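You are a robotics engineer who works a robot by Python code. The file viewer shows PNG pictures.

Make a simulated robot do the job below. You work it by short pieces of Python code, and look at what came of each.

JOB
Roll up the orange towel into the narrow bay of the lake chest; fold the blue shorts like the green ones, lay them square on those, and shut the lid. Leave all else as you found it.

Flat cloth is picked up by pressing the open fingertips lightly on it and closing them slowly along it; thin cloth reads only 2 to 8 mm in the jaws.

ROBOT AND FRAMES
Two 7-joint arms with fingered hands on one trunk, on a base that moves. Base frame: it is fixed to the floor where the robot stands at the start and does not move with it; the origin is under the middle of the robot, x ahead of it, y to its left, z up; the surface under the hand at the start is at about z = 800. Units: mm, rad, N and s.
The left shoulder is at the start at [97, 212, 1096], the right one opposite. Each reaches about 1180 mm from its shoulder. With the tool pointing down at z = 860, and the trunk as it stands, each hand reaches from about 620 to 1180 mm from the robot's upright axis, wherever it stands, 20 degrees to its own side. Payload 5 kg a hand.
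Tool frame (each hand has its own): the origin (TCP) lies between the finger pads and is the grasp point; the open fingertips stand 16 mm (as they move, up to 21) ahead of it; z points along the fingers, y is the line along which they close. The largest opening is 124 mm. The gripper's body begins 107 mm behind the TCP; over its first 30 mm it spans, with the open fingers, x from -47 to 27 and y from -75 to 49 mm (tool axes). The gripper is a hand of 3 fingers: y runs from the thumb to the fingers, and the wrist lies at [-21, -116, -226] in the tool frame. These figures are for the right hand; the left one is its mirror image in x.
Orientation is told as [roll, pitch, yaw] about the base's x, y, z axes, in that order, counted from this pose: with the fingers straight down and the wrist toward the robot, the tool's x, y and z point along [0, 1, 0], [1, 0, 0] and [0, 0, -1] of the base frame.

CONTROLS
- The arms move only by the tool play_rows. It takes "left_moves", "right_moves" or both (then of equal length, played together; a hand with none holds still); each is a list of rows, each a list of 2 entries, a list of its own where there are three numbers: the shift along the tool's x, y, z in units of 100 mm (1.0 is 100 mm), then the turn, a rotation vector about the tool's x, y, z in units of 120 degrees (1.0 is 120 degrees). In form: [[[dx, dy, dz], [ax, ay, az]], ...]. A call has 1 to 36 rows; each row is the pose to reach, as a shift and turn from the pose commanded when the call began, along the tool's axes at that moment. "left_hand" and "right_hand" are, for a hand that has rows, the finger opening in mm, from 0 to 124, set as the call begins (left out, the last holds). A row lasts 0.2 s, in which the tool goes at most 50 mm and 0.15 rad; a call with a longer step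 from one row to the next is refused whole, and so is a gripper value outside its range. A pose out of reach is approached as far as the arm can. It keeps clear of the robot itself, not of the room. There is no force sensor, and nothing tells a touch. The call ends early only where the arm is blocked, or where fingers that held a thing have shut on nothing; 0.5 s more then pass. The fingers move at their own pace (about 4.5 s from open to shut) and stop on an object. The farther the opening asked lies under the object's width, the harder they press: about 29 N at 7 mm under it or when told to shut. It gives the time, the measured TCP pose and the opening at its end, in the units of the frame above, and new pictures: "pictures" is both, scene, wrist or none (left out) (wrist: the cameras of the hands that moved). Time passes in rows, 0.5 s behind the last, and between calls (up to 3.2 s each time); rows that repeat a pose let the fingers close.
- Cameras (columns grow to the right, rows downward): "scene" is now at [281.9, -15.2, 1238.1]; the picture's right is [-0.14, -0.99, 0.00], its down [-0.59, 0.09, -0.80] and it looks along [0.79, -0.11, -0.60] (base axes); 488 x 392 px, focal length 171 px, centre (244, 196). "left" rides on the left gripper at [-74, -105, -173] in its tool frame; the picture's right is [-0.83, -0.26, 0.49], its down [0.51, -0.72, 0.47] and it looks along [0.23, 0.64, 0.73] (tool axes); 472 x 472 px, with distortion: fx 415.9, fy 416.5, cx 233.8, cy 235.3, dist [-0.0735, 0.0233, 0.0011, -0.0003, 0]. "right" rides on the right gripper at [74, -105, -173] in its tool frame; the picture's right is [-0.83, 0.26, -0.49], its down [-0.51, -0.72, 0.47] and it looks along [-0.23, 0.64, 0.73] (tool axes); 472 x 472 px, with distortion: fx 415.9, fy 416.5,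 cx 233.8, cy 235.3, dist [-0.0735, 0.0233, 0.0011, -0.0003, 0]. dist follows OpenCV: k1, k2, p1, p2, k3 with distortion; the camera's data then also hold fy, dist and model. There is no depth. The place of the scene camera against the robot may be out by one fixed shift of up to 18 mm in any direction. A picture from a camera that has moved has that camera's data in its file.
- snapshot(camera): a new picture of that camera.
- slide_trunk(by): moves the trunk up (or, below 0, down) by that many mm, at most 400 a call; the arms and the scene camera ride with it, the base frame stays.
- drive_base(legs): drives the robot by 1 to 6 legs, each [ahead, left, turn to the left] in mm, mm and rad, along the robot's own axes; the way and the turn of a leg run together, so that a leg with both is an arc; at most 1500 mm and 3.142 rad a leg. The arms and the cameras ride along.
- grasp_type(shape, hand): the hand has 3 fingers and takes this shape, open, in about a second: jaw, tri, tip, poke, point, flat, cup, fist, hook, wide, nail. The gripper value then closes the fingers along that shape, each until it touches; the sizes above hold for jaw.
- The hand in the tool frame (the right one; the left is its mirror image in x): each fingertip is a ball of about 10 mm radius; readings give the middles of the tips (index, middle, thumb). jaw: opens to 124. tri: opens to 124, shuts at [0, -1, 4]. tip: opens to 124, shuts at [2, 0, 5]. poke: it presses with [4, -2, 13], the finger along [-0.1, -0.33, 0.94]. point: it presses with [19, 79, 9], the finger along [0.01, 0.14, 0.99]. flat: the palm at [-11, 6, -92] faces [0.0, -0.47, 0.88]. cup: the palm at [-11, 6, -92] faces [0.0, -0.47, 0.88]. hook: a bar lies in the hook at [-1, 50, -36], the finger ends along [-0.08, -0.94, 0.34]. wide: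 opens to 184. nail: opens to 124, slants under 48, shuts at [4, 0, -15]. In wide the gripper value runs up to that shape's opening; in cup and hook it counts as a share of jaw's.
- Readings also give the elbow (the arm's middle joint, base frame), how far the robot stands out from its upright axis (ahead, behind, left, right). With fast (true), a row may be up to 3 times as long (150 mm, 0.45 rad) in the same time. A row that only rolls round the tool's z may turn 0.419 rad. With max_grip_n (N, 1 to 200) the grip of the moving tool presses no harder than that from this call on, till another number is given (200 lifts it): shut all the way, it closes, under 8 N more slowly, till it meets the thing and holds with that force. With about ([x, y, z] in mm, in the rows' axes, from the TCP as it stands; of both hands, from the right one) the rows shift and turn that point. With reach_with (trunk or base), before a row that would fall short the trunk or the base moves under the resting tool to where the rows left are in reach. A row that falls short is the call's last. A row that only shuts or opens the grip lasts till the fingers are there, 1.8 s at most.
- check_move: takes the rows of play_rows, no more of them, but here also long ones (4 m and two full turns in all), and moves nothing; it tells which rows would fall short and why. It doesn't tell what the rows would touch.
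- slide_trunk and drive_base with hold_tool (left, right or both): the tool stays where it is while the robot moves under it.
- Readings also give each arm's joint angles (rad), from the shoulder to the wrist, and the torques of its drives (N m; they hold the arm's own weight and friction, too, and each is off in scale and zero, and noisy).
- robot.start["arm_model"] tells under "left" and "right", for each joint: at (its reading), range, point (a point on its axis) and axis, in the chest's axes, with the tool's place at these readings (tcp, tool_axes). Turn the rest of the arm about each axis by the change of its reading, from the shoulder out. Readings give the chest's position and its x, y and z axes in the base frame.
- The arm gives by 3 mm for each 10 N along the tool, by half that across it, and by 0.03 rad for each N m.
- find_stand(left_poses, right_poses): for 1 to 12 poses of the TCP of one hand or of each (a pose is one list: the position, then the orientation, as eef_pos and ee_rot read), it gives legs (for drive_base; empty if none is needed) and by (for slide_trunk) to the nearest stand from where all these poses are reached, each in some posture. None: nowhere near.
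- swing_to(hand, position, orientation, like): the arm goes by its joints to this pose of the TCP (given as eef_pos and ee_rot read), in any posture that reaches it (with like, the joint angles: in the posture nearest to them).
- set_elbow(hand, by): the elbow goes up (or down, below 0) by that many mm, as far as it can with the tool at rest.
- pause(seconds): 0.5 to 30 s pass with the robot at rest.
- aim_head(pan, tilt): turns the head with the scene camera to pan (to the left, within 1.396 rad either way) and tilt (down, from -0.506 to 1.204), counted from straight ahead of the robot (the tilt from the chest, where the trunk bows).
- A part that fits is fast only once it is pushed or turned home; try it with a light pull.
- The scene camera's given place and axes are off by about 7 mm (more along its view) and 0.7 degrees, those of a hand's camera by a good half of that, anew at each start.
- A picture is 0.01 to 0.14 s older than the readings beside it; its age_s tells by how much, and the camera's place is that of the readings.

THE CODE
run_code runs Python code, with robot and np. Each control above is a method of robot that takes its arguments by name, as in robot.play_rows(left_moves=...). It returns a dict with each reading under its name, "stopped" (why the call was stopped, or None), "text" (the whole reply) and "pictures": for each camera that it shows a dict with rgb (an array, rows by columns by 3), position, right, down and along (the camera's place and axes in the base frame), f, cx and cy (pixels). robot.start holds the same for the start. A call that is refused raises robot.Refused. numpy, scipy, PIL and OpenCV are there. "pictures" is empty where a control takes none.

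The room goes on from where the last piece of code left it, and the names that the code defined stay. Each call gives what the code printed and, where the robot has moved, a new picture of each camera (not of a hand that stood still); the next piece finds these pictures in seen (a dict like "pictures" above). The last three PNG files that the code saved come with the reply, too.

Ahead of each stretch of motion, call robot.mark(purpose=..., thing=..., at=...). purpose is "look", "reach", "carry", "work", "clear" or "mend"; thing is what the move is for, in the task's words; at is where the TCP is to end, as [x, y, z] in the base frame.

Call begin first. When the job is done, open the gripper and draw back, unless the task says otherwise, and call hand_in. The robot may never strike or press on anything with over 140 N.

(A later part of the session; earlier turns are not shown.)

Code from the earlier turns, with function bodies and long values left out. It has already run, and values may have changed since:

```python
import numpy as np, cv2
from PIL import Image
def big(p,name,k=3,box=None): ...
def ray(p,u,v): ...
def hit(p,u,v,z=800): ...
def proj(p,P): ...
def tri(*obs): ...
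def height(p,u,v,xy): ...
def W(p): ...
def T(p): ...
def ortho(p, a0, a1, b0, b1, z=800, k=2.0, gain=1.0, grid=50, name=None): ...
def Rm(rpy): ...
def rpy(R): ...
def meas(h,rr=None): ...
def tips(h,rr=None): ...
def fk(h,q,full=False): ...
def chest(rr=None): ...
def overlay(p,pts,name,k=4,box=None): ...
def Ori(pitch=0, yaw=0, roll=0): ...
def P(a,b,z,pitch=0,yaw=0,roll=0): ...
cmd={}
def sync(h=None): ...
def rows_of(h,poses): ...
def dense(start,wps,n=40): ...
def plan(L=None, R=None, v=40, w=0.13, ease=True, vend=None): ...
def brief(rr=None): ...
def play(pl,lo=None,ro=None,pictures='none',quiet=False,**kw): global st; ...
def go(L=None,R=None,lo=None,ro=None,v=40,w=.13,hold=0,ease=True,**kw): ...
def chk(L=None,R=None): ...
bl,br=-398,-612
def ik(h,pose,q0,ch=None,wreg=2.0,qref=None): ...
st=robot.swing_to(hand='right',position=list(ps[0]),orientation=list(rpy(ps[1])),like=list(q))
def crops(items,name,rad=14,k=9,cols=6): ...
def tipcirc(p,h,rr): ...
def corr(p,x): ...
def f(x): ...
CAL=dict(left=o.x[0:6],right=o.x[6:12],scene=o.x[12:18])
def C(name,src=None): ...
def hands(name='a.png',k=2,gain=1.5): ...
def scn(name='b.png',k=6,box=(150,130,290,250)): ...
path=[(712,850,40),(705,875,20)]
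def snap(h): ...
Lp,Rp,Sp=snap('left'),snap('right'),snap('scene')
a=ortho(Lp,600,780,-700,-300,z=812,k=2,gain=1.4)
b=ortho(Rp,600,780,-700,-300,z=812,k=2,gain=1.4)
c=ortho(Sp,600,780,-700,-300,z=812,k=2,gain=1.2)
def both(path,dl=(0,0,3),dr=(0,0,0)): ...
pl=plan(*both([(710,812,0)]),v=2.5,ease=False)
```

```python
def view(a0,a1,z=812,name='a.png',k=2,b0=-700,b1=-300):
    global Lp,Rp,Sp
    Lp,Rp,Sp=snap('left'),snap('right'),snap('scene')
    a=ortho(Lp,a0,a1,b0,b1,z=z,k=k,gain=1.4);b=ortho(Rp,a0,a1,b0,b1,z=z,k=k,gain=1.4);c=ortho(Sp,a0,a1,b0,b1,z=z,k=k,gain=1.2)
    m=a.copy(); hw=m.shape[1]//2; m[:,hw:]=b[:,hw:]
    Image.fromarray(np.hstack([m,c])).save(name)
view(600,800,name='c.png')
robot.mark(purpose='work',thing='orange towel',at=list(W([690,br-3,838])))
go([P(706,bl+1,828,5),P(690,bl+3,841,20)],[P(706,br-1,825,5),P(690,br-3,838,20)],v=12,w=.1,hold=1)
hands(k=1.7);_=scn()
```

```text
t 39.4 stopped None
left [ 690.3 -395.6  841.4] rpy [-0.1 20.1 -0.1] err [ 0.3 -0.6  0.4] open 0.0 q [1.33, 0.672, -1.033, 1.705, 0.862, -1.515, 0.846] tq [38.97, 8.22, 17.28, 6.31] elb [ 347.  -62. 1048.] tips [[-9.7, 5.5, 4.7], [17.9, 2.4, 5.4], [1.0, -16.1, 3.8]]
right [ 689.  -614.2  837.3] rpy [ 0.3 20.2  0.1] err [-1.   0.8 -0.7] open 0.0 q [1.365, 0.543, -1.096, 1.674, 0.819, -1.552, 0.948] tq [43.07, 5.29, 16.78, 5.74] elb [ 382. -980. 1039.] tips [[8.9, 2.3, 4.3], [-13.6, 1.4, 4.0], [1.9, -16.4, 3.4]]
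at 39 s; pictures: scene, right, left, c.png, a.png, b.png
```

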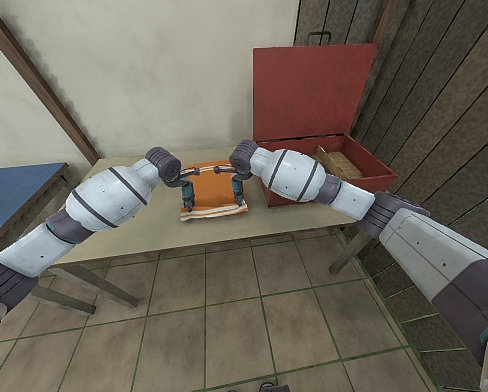

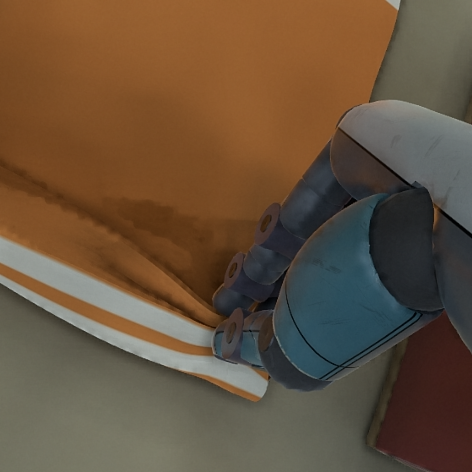

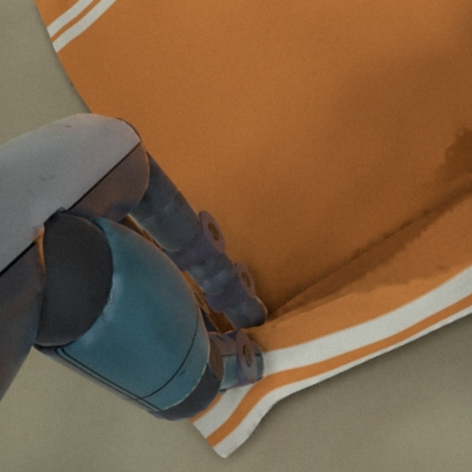

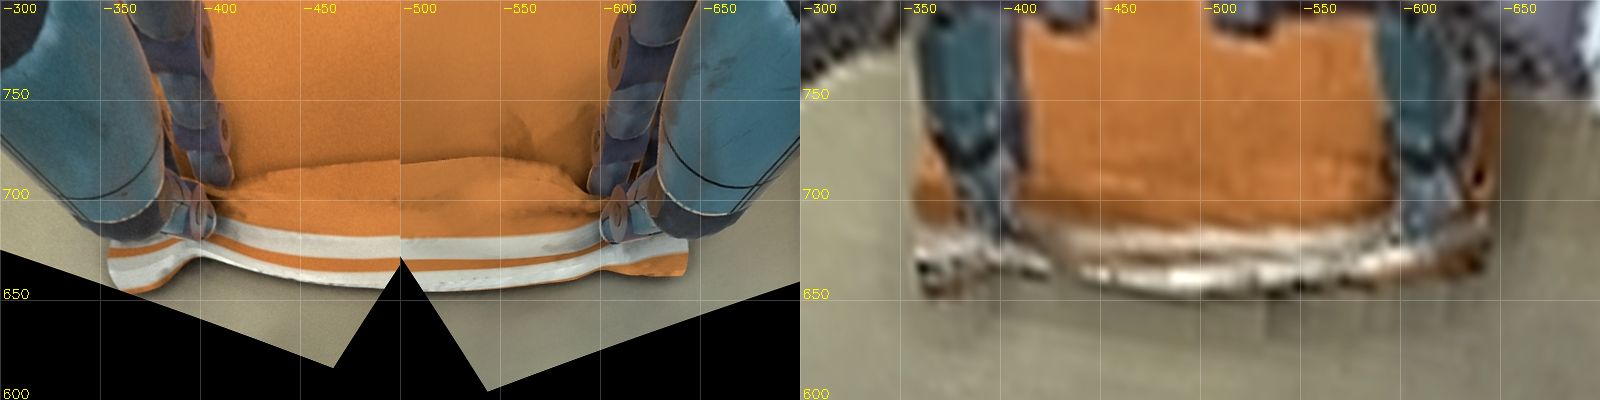

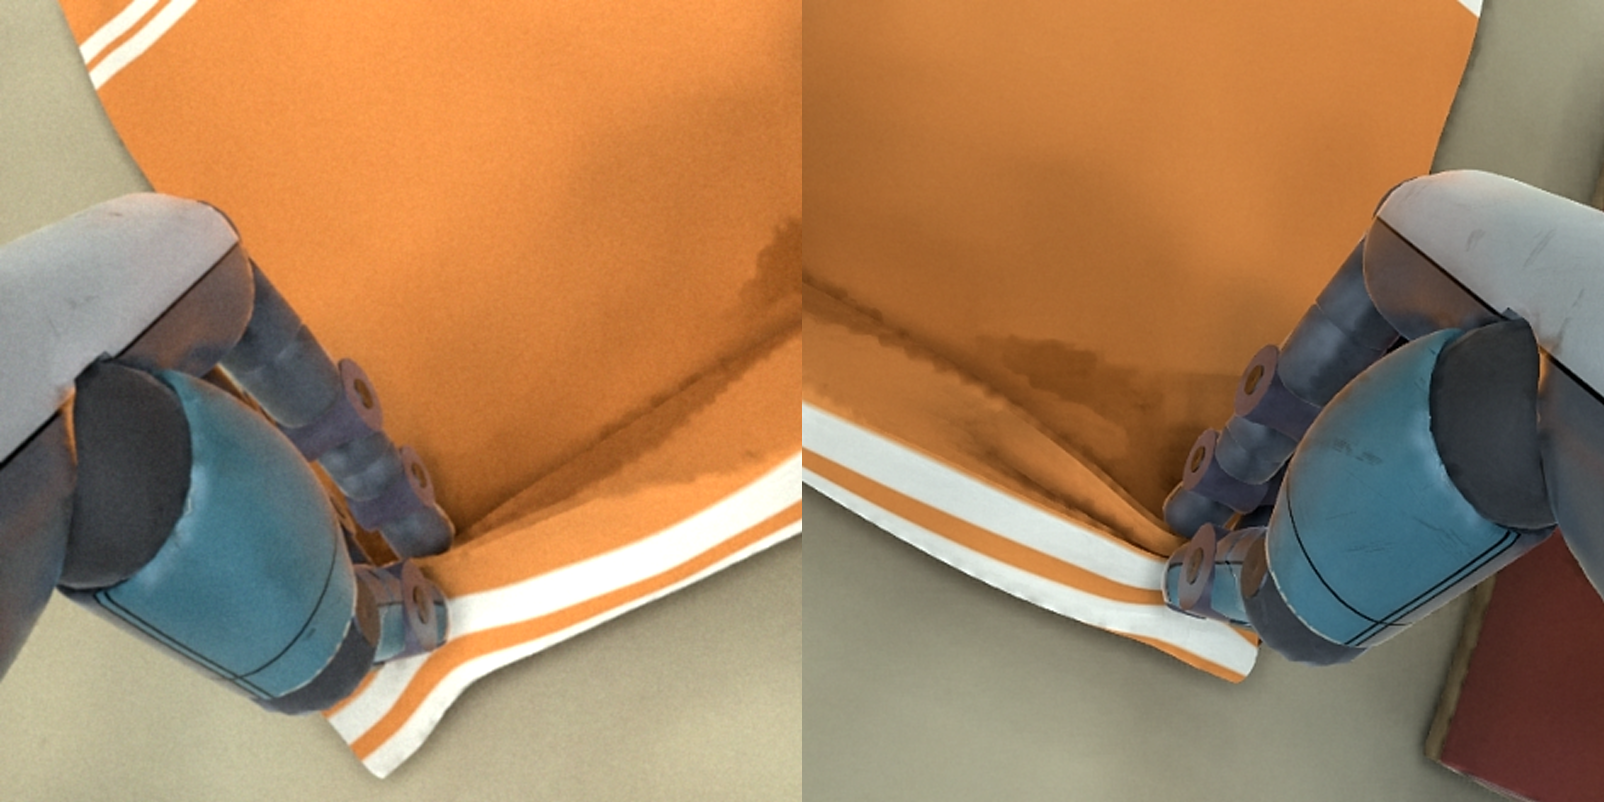

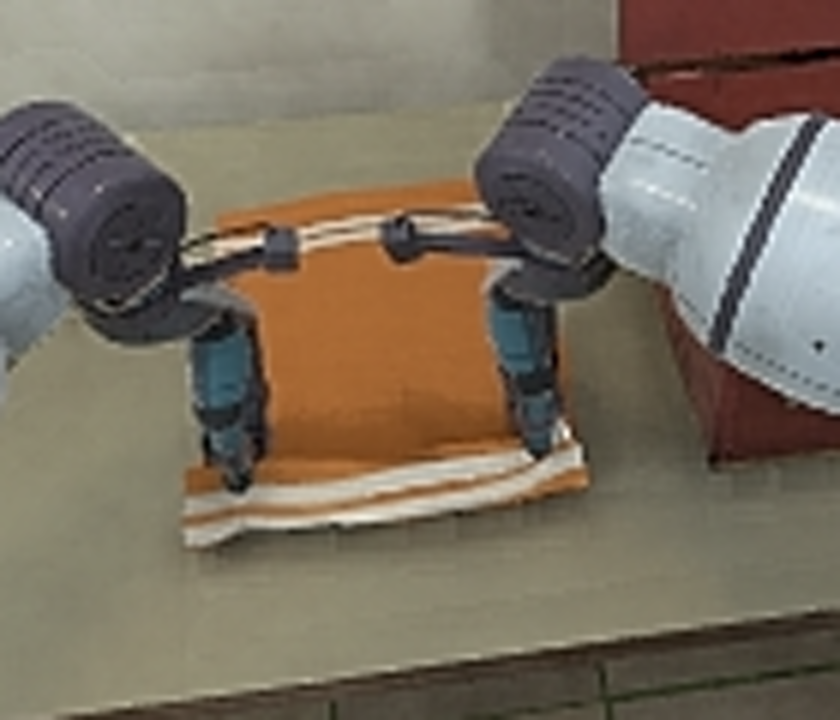

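```python
def thumb_pose(a,z,p,o):
    # TCP (a,z,pitch) for a thumb-ball centre at (a,z), opening o
    y=-(o/2+11); t=3.2; c,sn=np.cos(np.radians(p)),np.sin(np.radians(p))
    return (a-(y*c-t*sn), z-(-y*sn-t*c), p)
def finger_pose(a,z,p,o):
    y=(o/2+9.5); t=5; c,sn=np.cos(np.radians(p)),np.sin(np.radians(p))
    return (a-(y*c-t*sn), z-(-y*sn-t*c), p)
def direct(path,**k):
    L,R=both(path,**k); return dict(left=L,right=R)
robot.mark(purpose='work',thing='orange towel',at=list(W([710,br,823])))
go(*both([(702,836,38),(712,823,50)],dl=(0,2,3),dr=(0,-2,0)),v=10,w=.1,quiet=True)
seq=[(50,0,831),(47,2,832),(42,7,832),(36,12,832),(30,17,831),(25,22,830),(20,27,828),(15,32,825),(11,37,823),(8,42,821),(6,46,819),(5,46,818)]
path=[thumb_pose(700,z,p,o) for p,o,z in seq]; print(np.array(path))
play(direct(path,dl=(0,2,3),dr=(0,-2,0)),lo=46,ro=46)
hands(k=1.7);_=scn();view(600,800,name='c.png')
```

```text
[[709.52 824.63  50.  ]
 [710.52 825.41  47.  ]
 [712.92 824.68  42.  ]
 [715.63 824.6   36.  ]
 [718.49 824.02  30.  ]
 [721.29 823.6   25.  ]
 [724.12 822.63  20.  ]
 [726.91 821.1   15.  ]
 [729.57 820.51  11.  ]
 [732.13 819.72   8.  ]
 [734.15 818.63   6.  ]
 [734.15 818.22   5.  ]]
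t 44.1 stopped None
left [ 734.9 -395.8  821.8] rpy [-0.2  5.1 -0.2] err [0.8 0.2 0.6] open 46.4 q [1.292, 0.695, -1.07, 1.73, 0.627, -1.299, 0.918] tq [37.54, 6.54, 17.34, 7.28] elb [ 333.  -55. 1037.] tips [[-7.5, 33.6, 4.7], [16.0, 33.0, 5.7], [-0.4, -34.1, 3.9]]
right [ 733.4 -614.6  818. ] rpy [-0.3  5.1  0.1] err [-0.7 -0.6 -0.2] open 46.7 q [1.337, 0.564, -1.147, 1.698, 0.567, -1.365, 1.012] tq [41.33, 3.21, 17.06, 6.35] elb [ 371. -987. 1029.] tips [[9.7, 33.0, 5.4], [-15.7, 32.6, 4.7], [-0.6, -33.7, 4.6]]
at 44 s; pictures: scene, right, left, a.png, b.png, c.png
```

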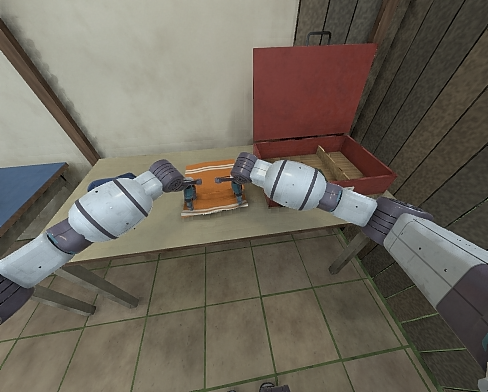

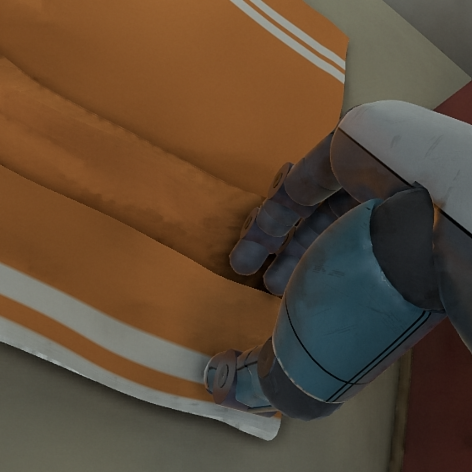

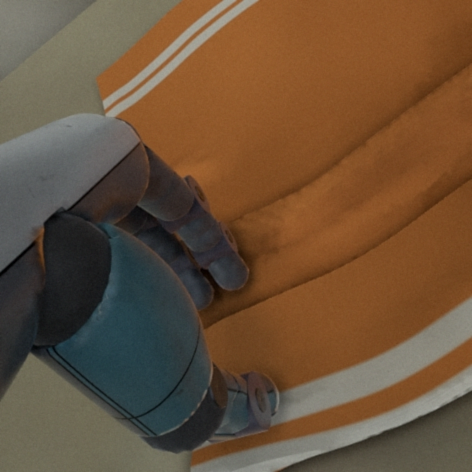

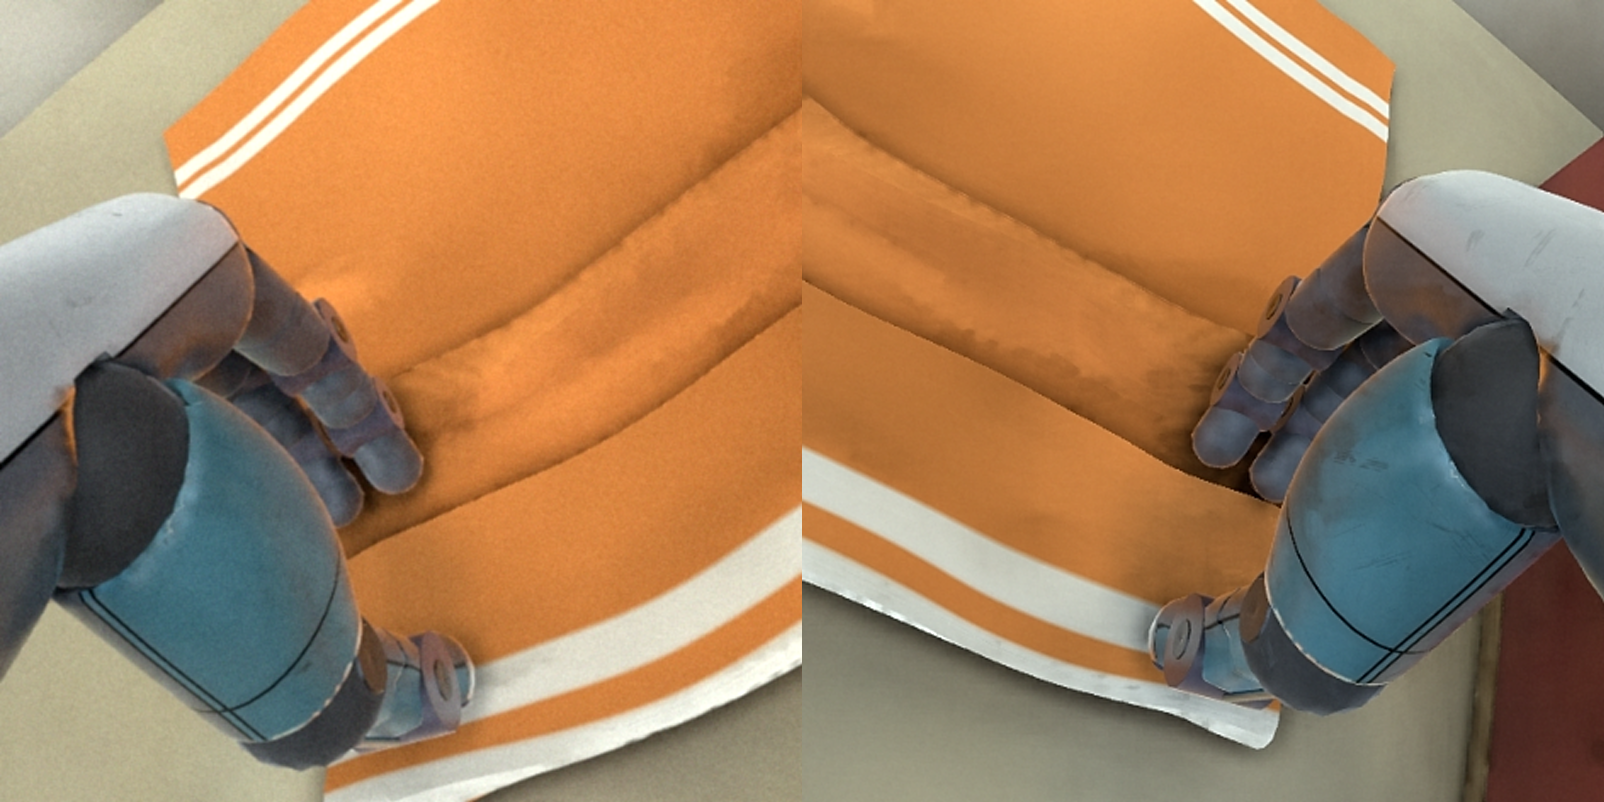

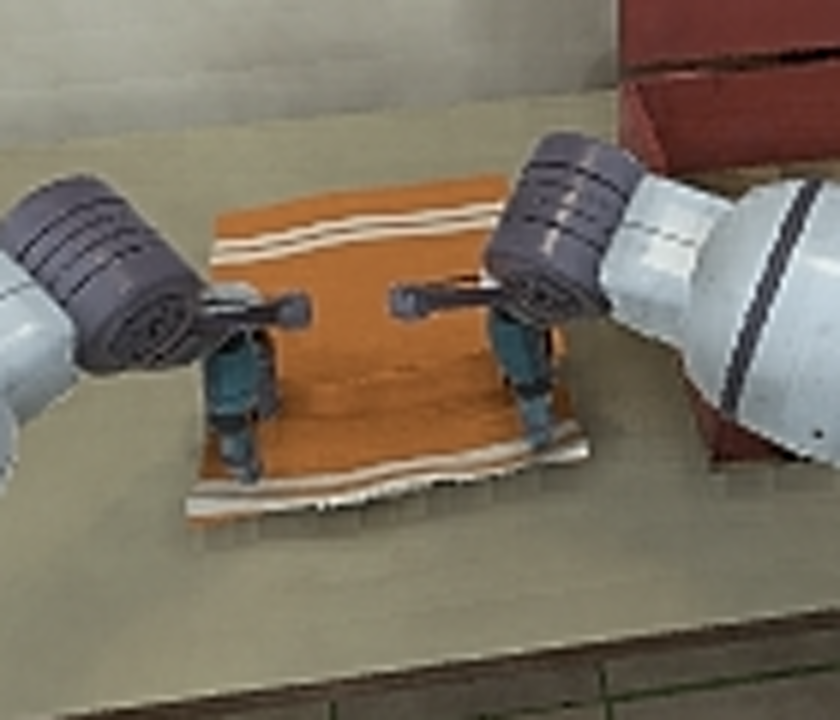

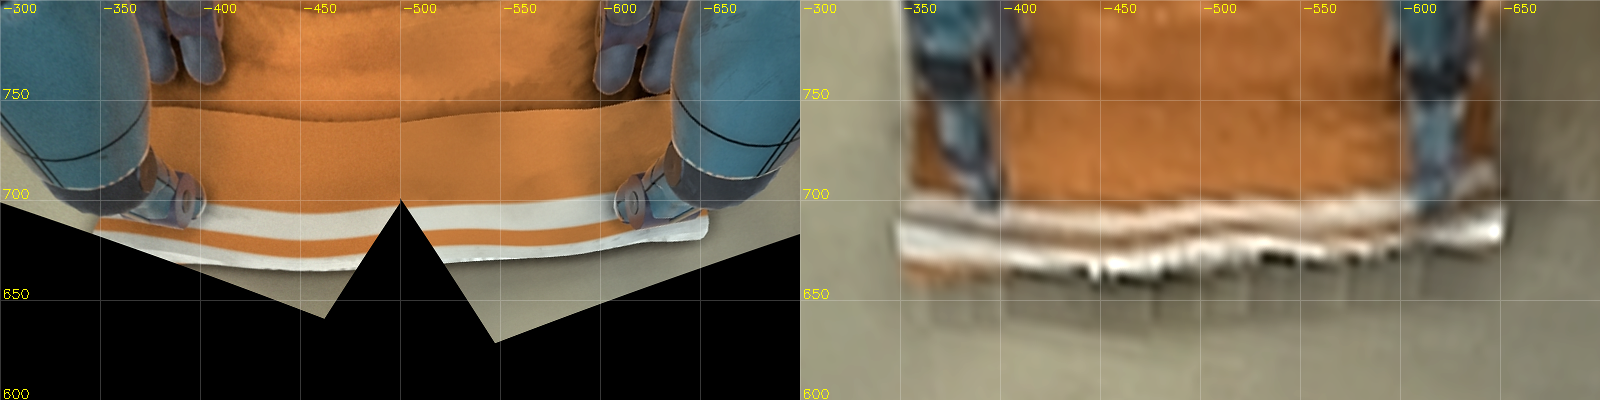

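```python
view(640,1150,z=806,name='c.png',k=1.9)
big(np.clip(Sp['rgb']*1.3,0,255).astype('u1'),'b.png',12,(170,150,260,230))
```

```text
at 44 s; pictures: c.png, b.png
```

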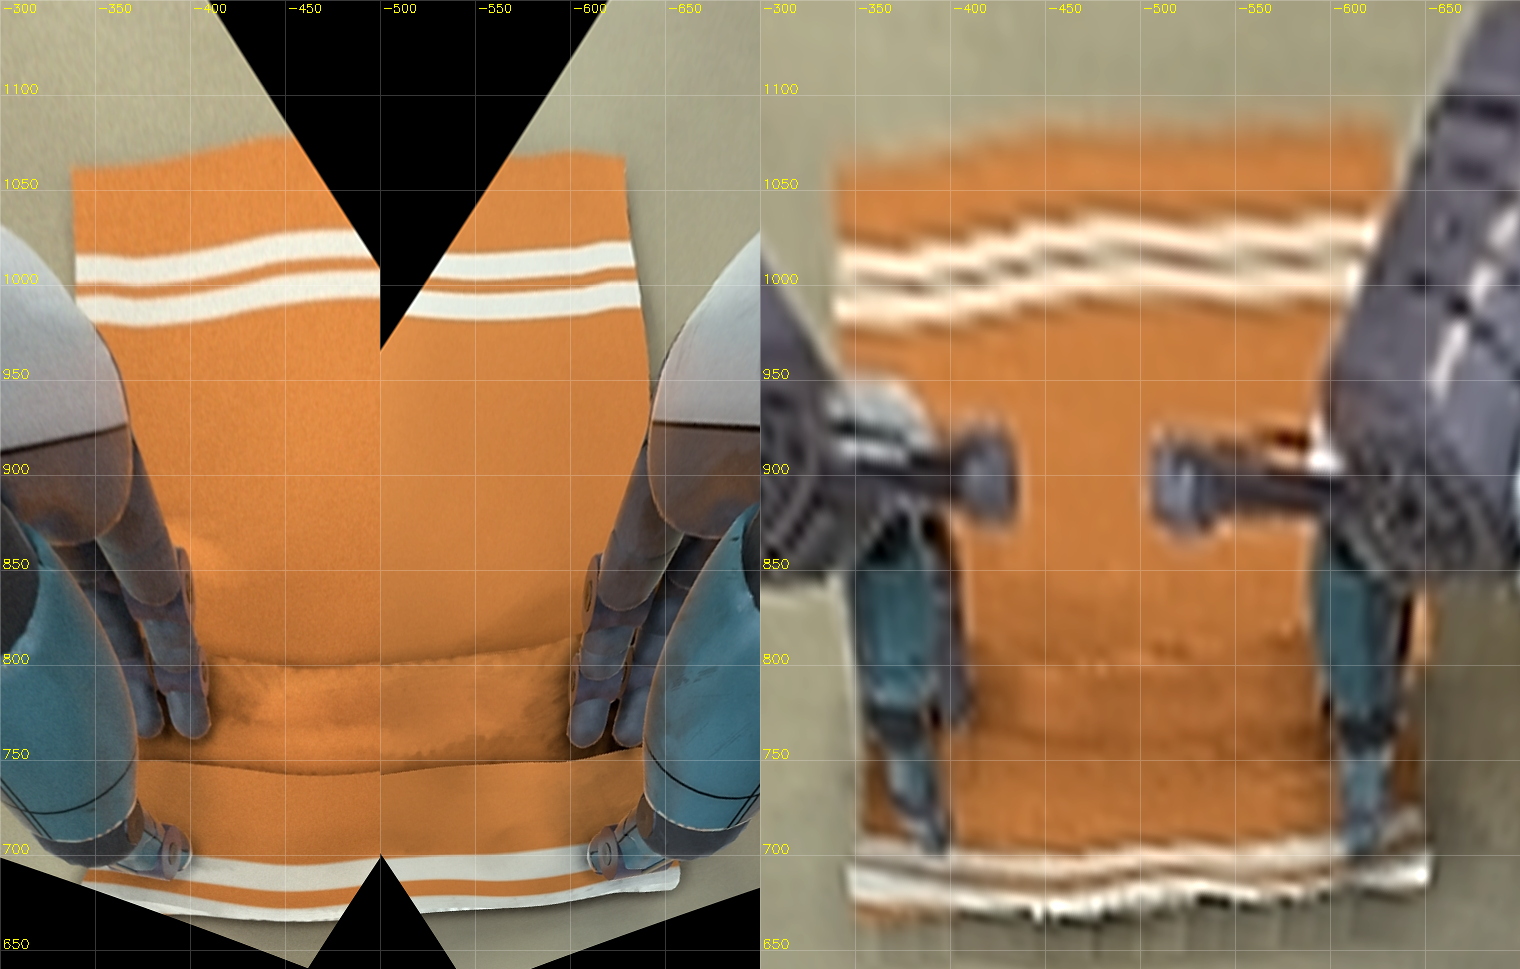

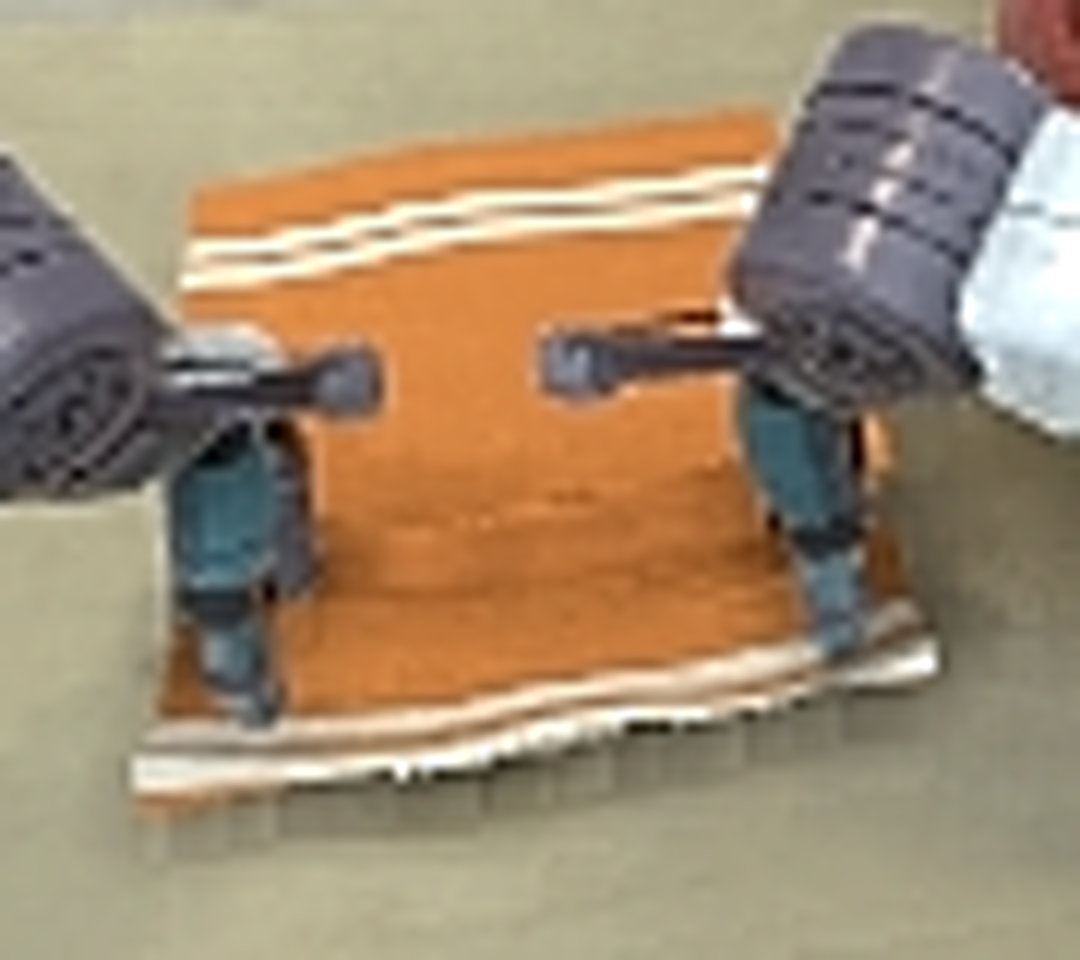

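```python
robot.mark(purpose='mend',thing='orange towel',at=list(W([655,br,818])))
path=[thumb_pose(700,815,-6,46),thumb_pose(700,808.7,-12,46),thumb_pose(622,808.7,-12,46)]
go(*both(path,dl=(0,2,3),dr=(0,-2,0)),v=[8,6,14],w=.08)
view(540,1150,z=806,name='c.png',k=1.6)
```

```text
t 46.7 stopped None
left [ 654.6 -396.6  823.9] rpy [ -0.2 -11.9  -0.2] err [ 0.  -0.6  2. ] open 46.4 q [1.1, 0.836, -1.084, 2.063, 0.202, -1.23, 1.178] tq [27.02, 10.9, 14.23, 8.09] elb [ 254.   -2. 1016.] tips [[-7.5, 33.6, 4.7], [16.0, 33.0, 5.7], [-0.4, -34.1, 3.9]]
right [ 654.  -613.5  820.6] rpy [  0.1 -12.    0.3] err [-0.6  0.5  1.7] open 44.6 q [1.178, 0.686, -1.197, 2.028, 0.145, -1.349, 1.248] tq [30.37, 6.59, 13.28, 6.42] elb [  306. -1036.   998.] tips [[9.7, 33.0, 5.4], [-15.7, 32.6, 4.7], [0.0, -33.1, 3.9]]
at 47 s; pictures: scene, right, left, c.png
```

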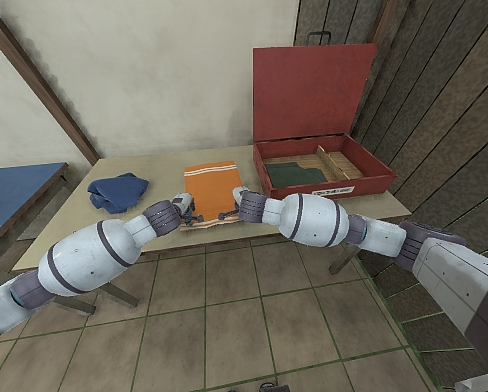

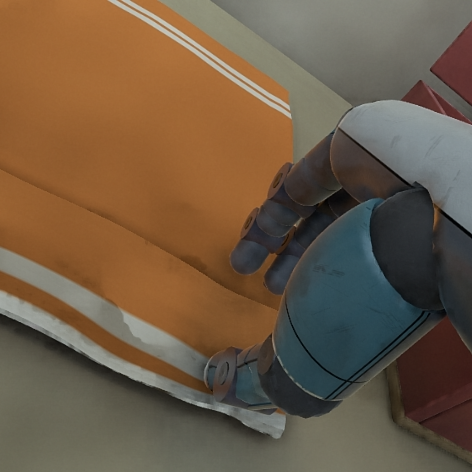

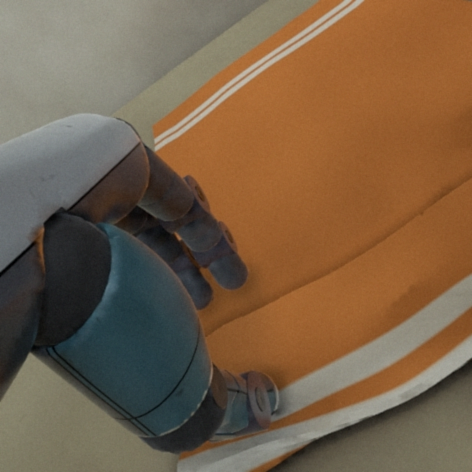

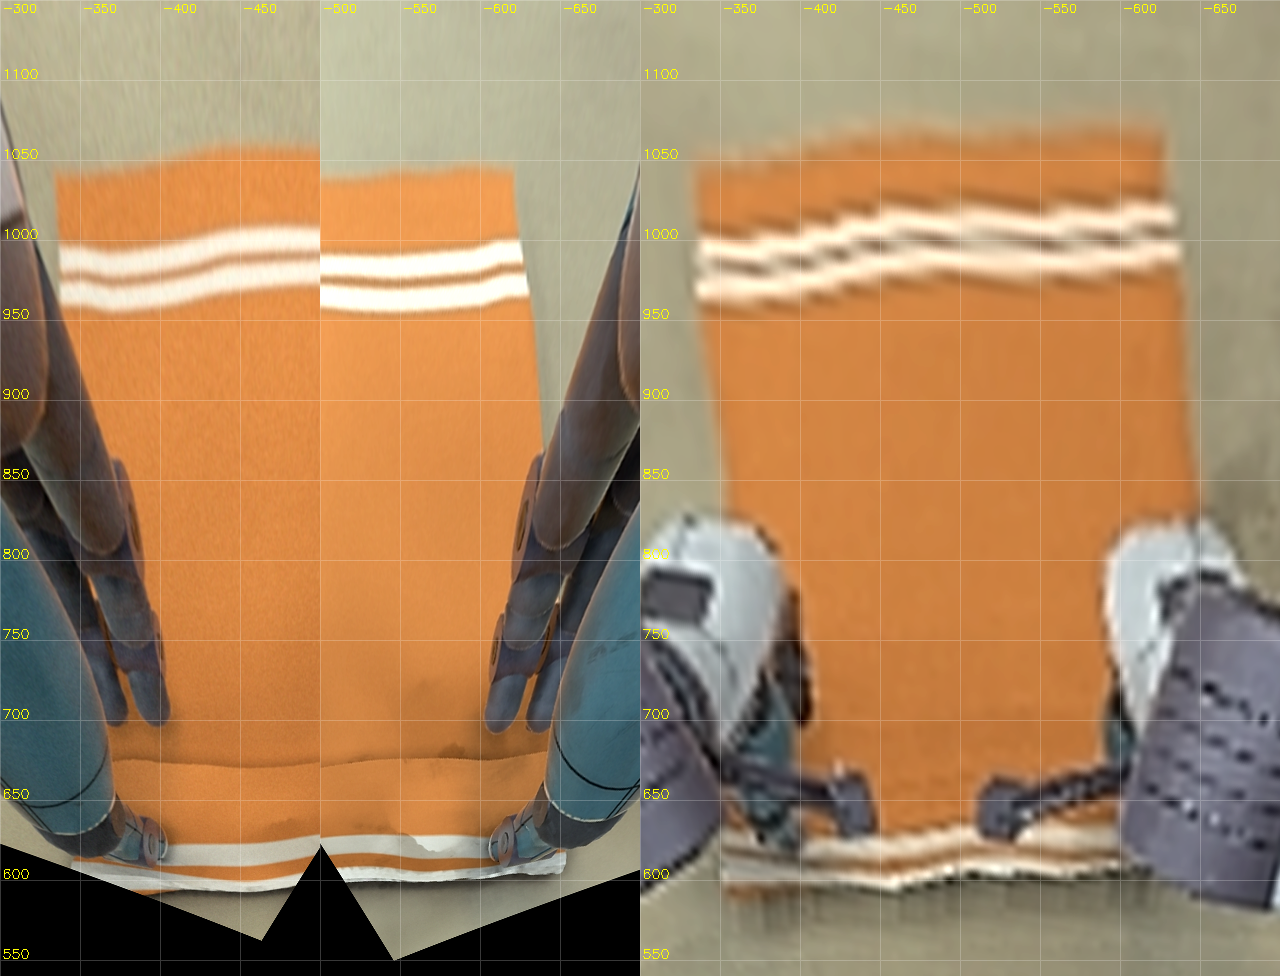

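```python
robot.mark(purpose='work',thing='orange towel',at=list(W([632,br,812])))
path=[thumb_pose(622,808.7,0.5,46)]
go(*both(path,dl=(0,2,3),dr=(0,-2,0)),w=.08,quiet=True)
a0=path[0][0]; z0=path[0][1]; print(path)
path=[(a0-26*min(1,i/10),z0-0.6*min(1,i/10),0.3) for i in range(1,12)]
play(direct(path,dl=(0,2,3),dr=(0,-2,0)),lo=98,ro=98)
view(520,760,z=810,name='c.png',k=2);hands(k=1.7)
```

```text
[(np.float64(656.0266302977766), np.float64(811.6031759468607), 0.5)]
t 50.7 stopped None
left [ 630.7 -396.   815.3] rpy [ 0.   0.5 -0.1] err [ 0.6 -0.   1.3] open 65.9 q [1.154, 0.824, -1.084, 2.037, 0.456, -1.335, 1.096] tq [28.59, 10.36, 14.13, 7.7] elb [ 271.   -7. 1027.] tips [[-8.4, 41.2, 4.9], [15.3, 42.6, 5.0], [-0.4, -43.9, 3.7]]
right [ 629.6 -614.5  811.2] rpy [-0.3  0.3  0.2] err [-0.4 -0.5  0.2] open 75.3 q [1.211, 0.67, -1.175, 2.002, 0.389, -1.436, 1.178] tq [33.44, 6.28, 14.31, 7.2] elb [  318. -1031.  1007.] tips [[8.7, 47.2, 5.0], [-15.3, 51.8, 4.3], [0.3, -46.6, 3.3]]
at 51 s; pictures: scene, right, left, c.png, a.png
```

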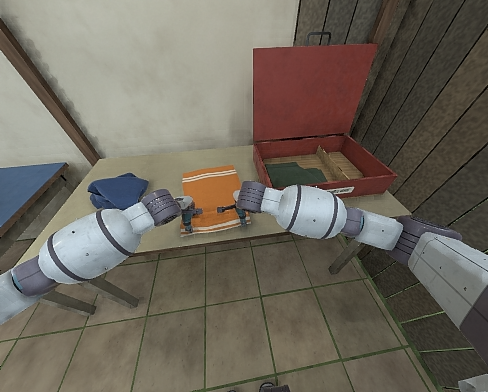

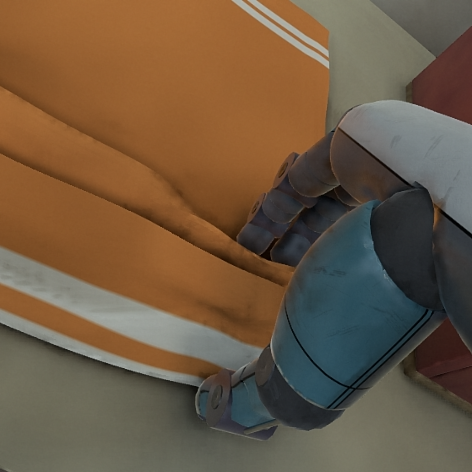

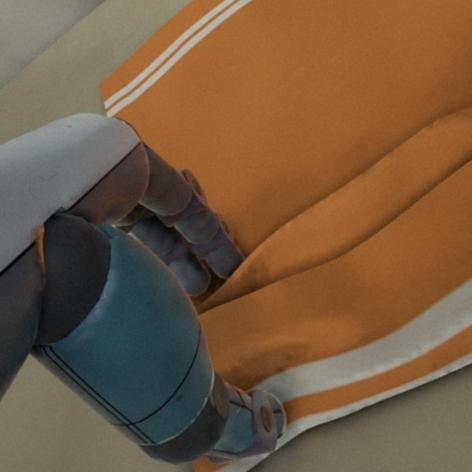

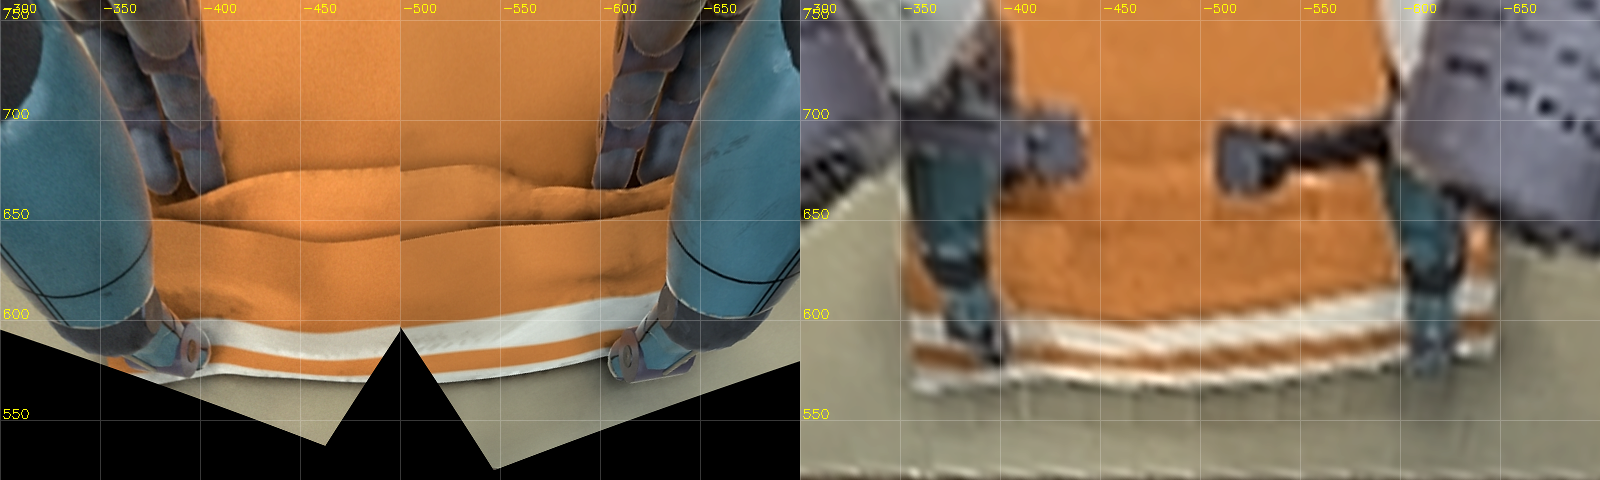

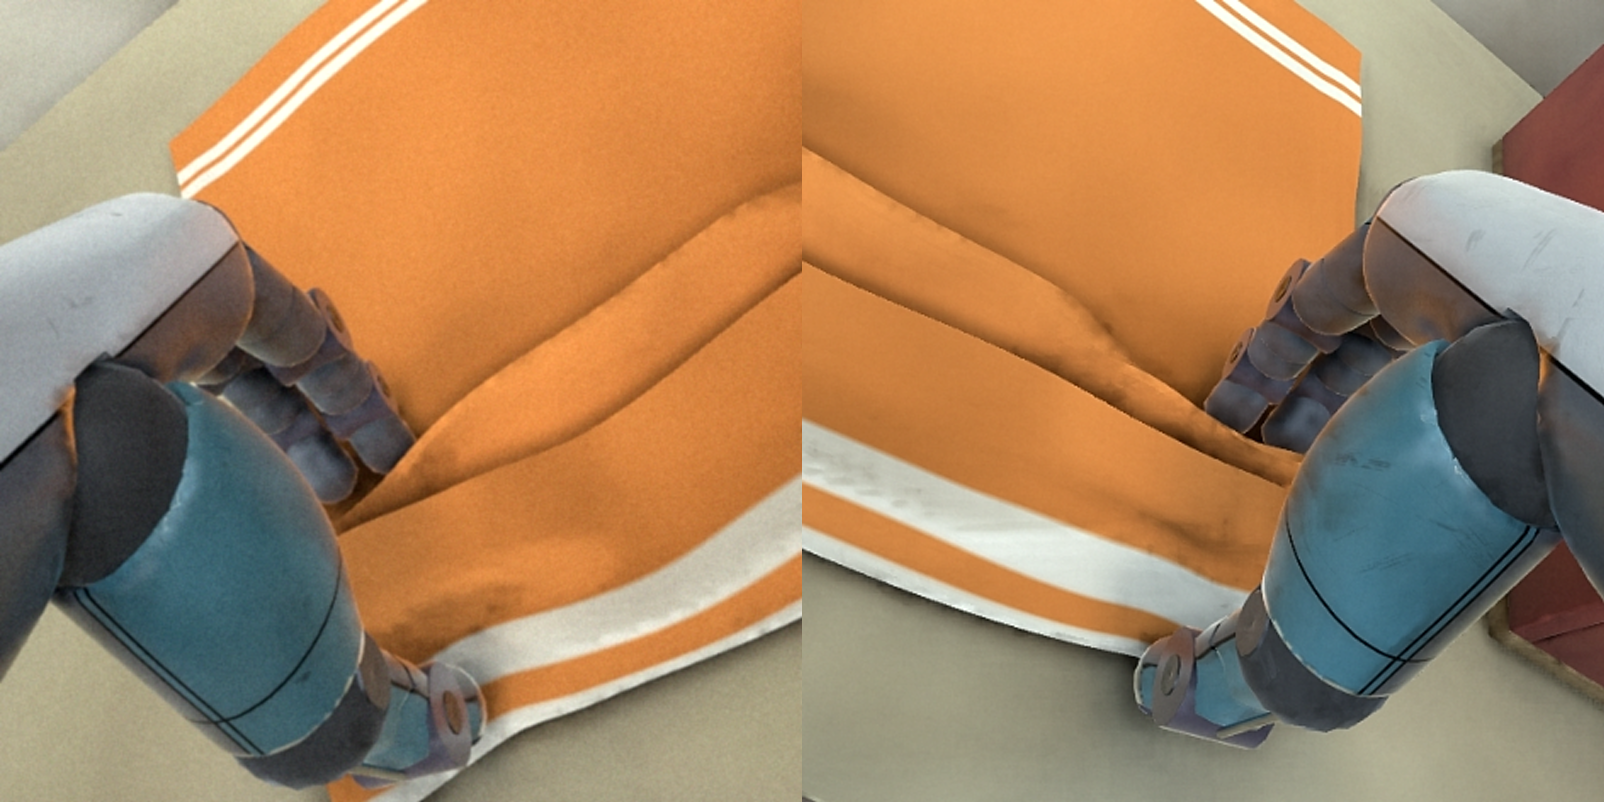

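```python
rr=robot.snapshot(camera='left'); print(rr['text']); print(st['text'])
view(520,1120,z=806,name='c.png',k=1.6)
```

```text
taken
clock: 50.7
left_eef_pos: [577.3, -470.4, 815.3]
left_ee_rot: [0.0, 0.009, -0.124]
left_opening: 65.9
left_shape: jaw
left_fingertips: [[-8.4, 41.2, 4.9], [15.3, 42.6, 5.0], [-0.4, -43.9, 3.7]]
left_joint angles: [1.154, 0.824, -1.084, 2.037, 0.456, -1.335, 1.096]
left_joint torques: [28.59, 10.36, 14.13, 7.7, -0.7, 0.34, -0.06]
left_elbow: [267.9, -39.9, 1027.0]
right_eef_pos: [549.5, -687.1, 811.2]
right_ee_rot: [-0.005, 0.005, -0.12]
right_opening: 75.3
right_shape: jaw
right_fingertips: [[8.7, 47.2, 5.0], [-15.3, 51.8, 4.3], [0.3, -46.6, 3.3]]
right_joint angles: [1.211, 0.67, -1.175, 2.002, 0.389, -1.436, 1.178]
right_joint torques: [33.44, 6.28, 14.31, 7.2, -0.56, 0.38, -0.1]
right_elbow: [189.0, -1062.2, 1007.0]
left joints allow a turn about the tool's z of: [4.014, -1.745]
right joints allow a turn about the tool's z of: [1.745, -4.189]
trunk travel left (down, up): [-465.0, 98.0]
robot x, y, heading: [-105.5, -540.1, -0.123]
stands out: [760.0, 260.0, 630.0, 570.0]
chest position: [-59.8, -545.0, 1282.5]
chest axes: [[0.9069, -0.1105, -0.4066], [0.121, 0.9927, 0.0], [0.4036, -0.0492, 0.9136]]
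head pan, tilt: [-0.152, 0.799]
at 51 s; pictures: c.png
```

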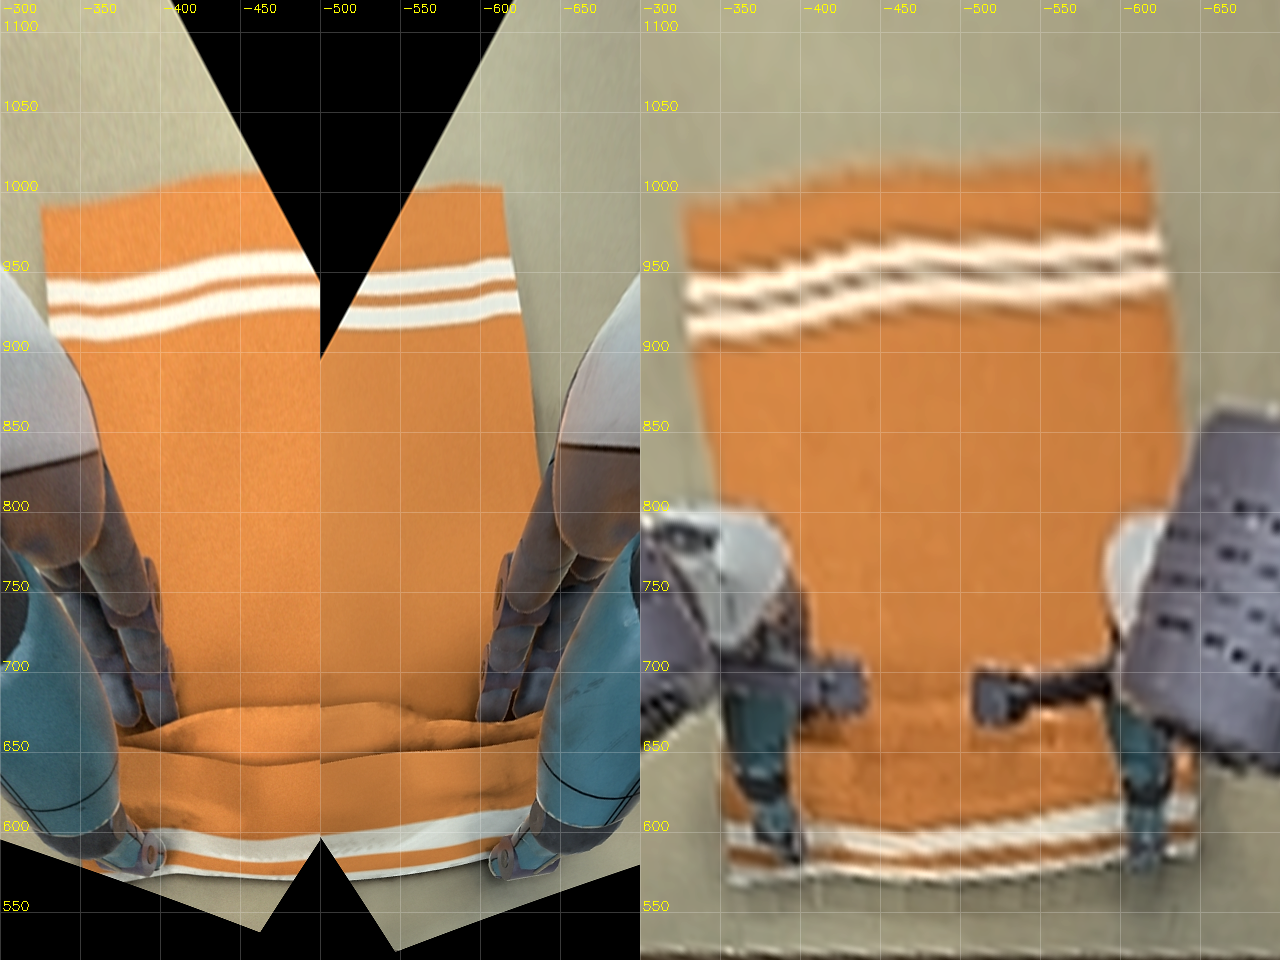

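```python
robot.mark(purpose='mend',thing='orange towel',at=list(W([992,-578,812])))
a0=T(cmd['left'][0])[0]
go([P(a0,-396,840),P(a0+60,-390,875),P(930,-368,875,0,5),P(968,-366,848,0,5)],[P(a0,-614,837),P(a0+60,-607,872),P(952,-581,872,0,5),P(990,-579,845,0,5)],v=[20,35,45,25],lo=None,ro=None,quiet=False) if False else None
pl=plan([P(a0,-396,845)],[P(a0,-614,842)],v=16,ease=False); play(pl)
go([P(a0+60,-390,875),P(930,-368,875,0,5),P(968,-366,848,0,5)],[P(a0+60,-607,872),P(952,-581,872,0,5),P(990,-579,845,0,5)],v=[35,45,25],lo=44,ro=44)
view(880,1080,z=803,name='c.png',k=2,b0=-670,b1=-270)
```

```text
t 51.7 stopped None
left [ 630.  -395.7  844.4] rpy [ 0.   0.1 -0.1] err [-0.   0.3 -0.6] open 84.2 q [1.175, 0.833, -1.058, 2.073, 0.485, -1.377, 1.089] tq [32.04, 8.97, 16.83, 7.54] elb [ 275.   -3. 1035.] tips [[-8.1, 51.4, 5.5], [14.5, 53.2, 4.8], [0.7, -52.1, 4.1]]
right [ 629.  -614.2  841.5] rpy [-0.2  0.2  0.2] err [-1.  -0.2 -0.5] open 96.4 q [1.246, 0.675, -1.159, 2.039, 0.428, -1.482, 1.175] tq [33.72, 5.54, 16.78, 7.15] elb [  326. -1033.  1018.] tips [[7.7, 57.6, 4.9], [-13.5, 56.9, 5.4], [-0.1, -59.3, 4.0]]
t 54.4 stopped None
left [ 968.3 -365.7  848.5] rpy [-0.1  0.3  4.8] err [0.3 0.3 0.5] open 42.1 q [1.524, 0.377, -1.026, 0.955, 0.658, -1.047, 0.628] tq [50.26, 1.33, 12.77, 8.06] elb [ 441. -188. 1085.] tips [[-7.9, 31.1, 5.0], [16.0, 32.0, 4.8], [0.0, -33.1, 4.1]]
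right [ 989.5 -577.9  844.5] rpy [0.1 0.3 5. ] err [-0.5  1.1 -0.5] open 44.6 q [1.599, 0.136, -1.094, 0.714, 0.714, -0.951, 0.506] tq [55.49, -1.63, 10.55, 6.85] elb [ 475. -793. 1107.] tips [[8.2, 31.1, 4.7], [-14.8, 32.8, 3.9], [-0.1, -32.3, 3.7]]
at 54 s; pictures: scene, right, left, c.png
```

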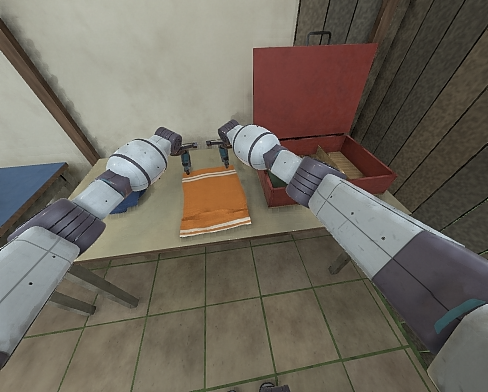

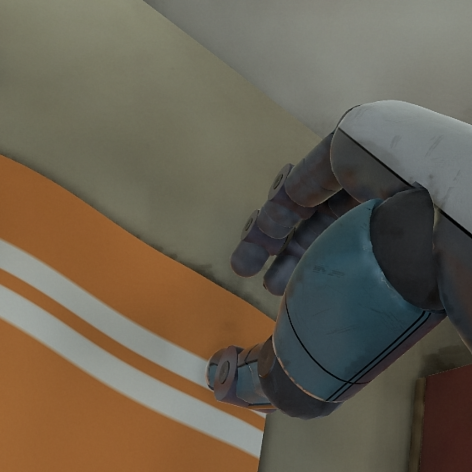

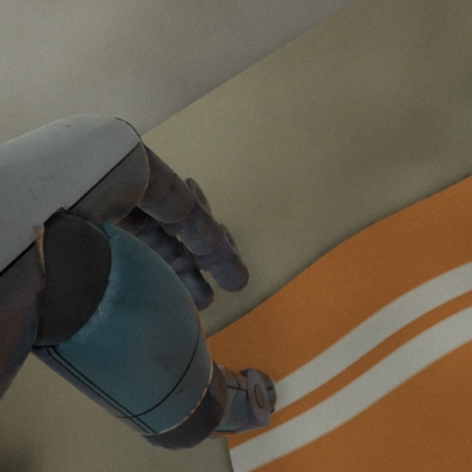

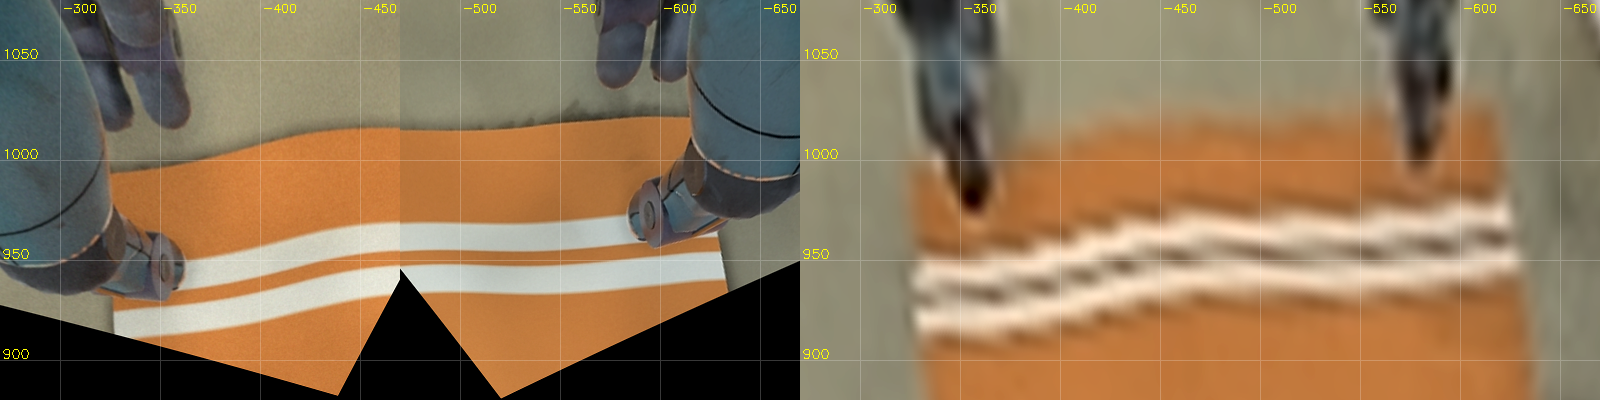

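```python
robot.mark(purpose='mend',thing='orange towel',at=list(W([998,-578,810])))
go([P(977,-365,822,0,5),P(977,-365,812,0,5)],[P(998,-579,819,0,5),P(998,-579,809,0,5)],v=[16,7],hold=0)
ez={h:T(meas(h)[0]-cmd[h][0])[2] for h in cmd}; print(ez)
if all(1<e<4.5 for e in ez.values()):
    go([cmd['left']],[cmd['right']],lo=0,ro=0,hold=9)
    hands(k=1.7)
```

```text
t 56.5 stopped None
left [ 977.8 -364.9  812.3] rpy [-0.1  0.2  4.8] err [0.8 0.1 0.3] open 45.1 q [1.51, 0.33, -1.023, 0.843, 0.648, -0.97, 0.593] tq [50.0, 1.21, 11.29, 7.75] elb [ 444. -210. 1076.] tips [[-7.9, 31.1, 5.0], [16.0, 32.0, 4.8], [0.2, -33.1, 2.5]]
right [ 996.9 -577.8  810.7] rpy [0.1 0.2 5. ] err [-1.1  1.2  1.7] open 44.0 q [1.592, 0.073, -1.082, 0.565, 0.719, -0.866, 0.449] tq [51.17, -1.8, 7.29, 5.18] elb [ 475. -763. 1103.] tips [[8.2, 31.1, 4.7], [-14.8, 32.8, 3.9], [0.4, -32.3, 3.9]]
{'left': np.float64(0.30000000000006816), 'right': np.float64(1.700000000000159)}
at 57 s; pictures: scene, right, left
```

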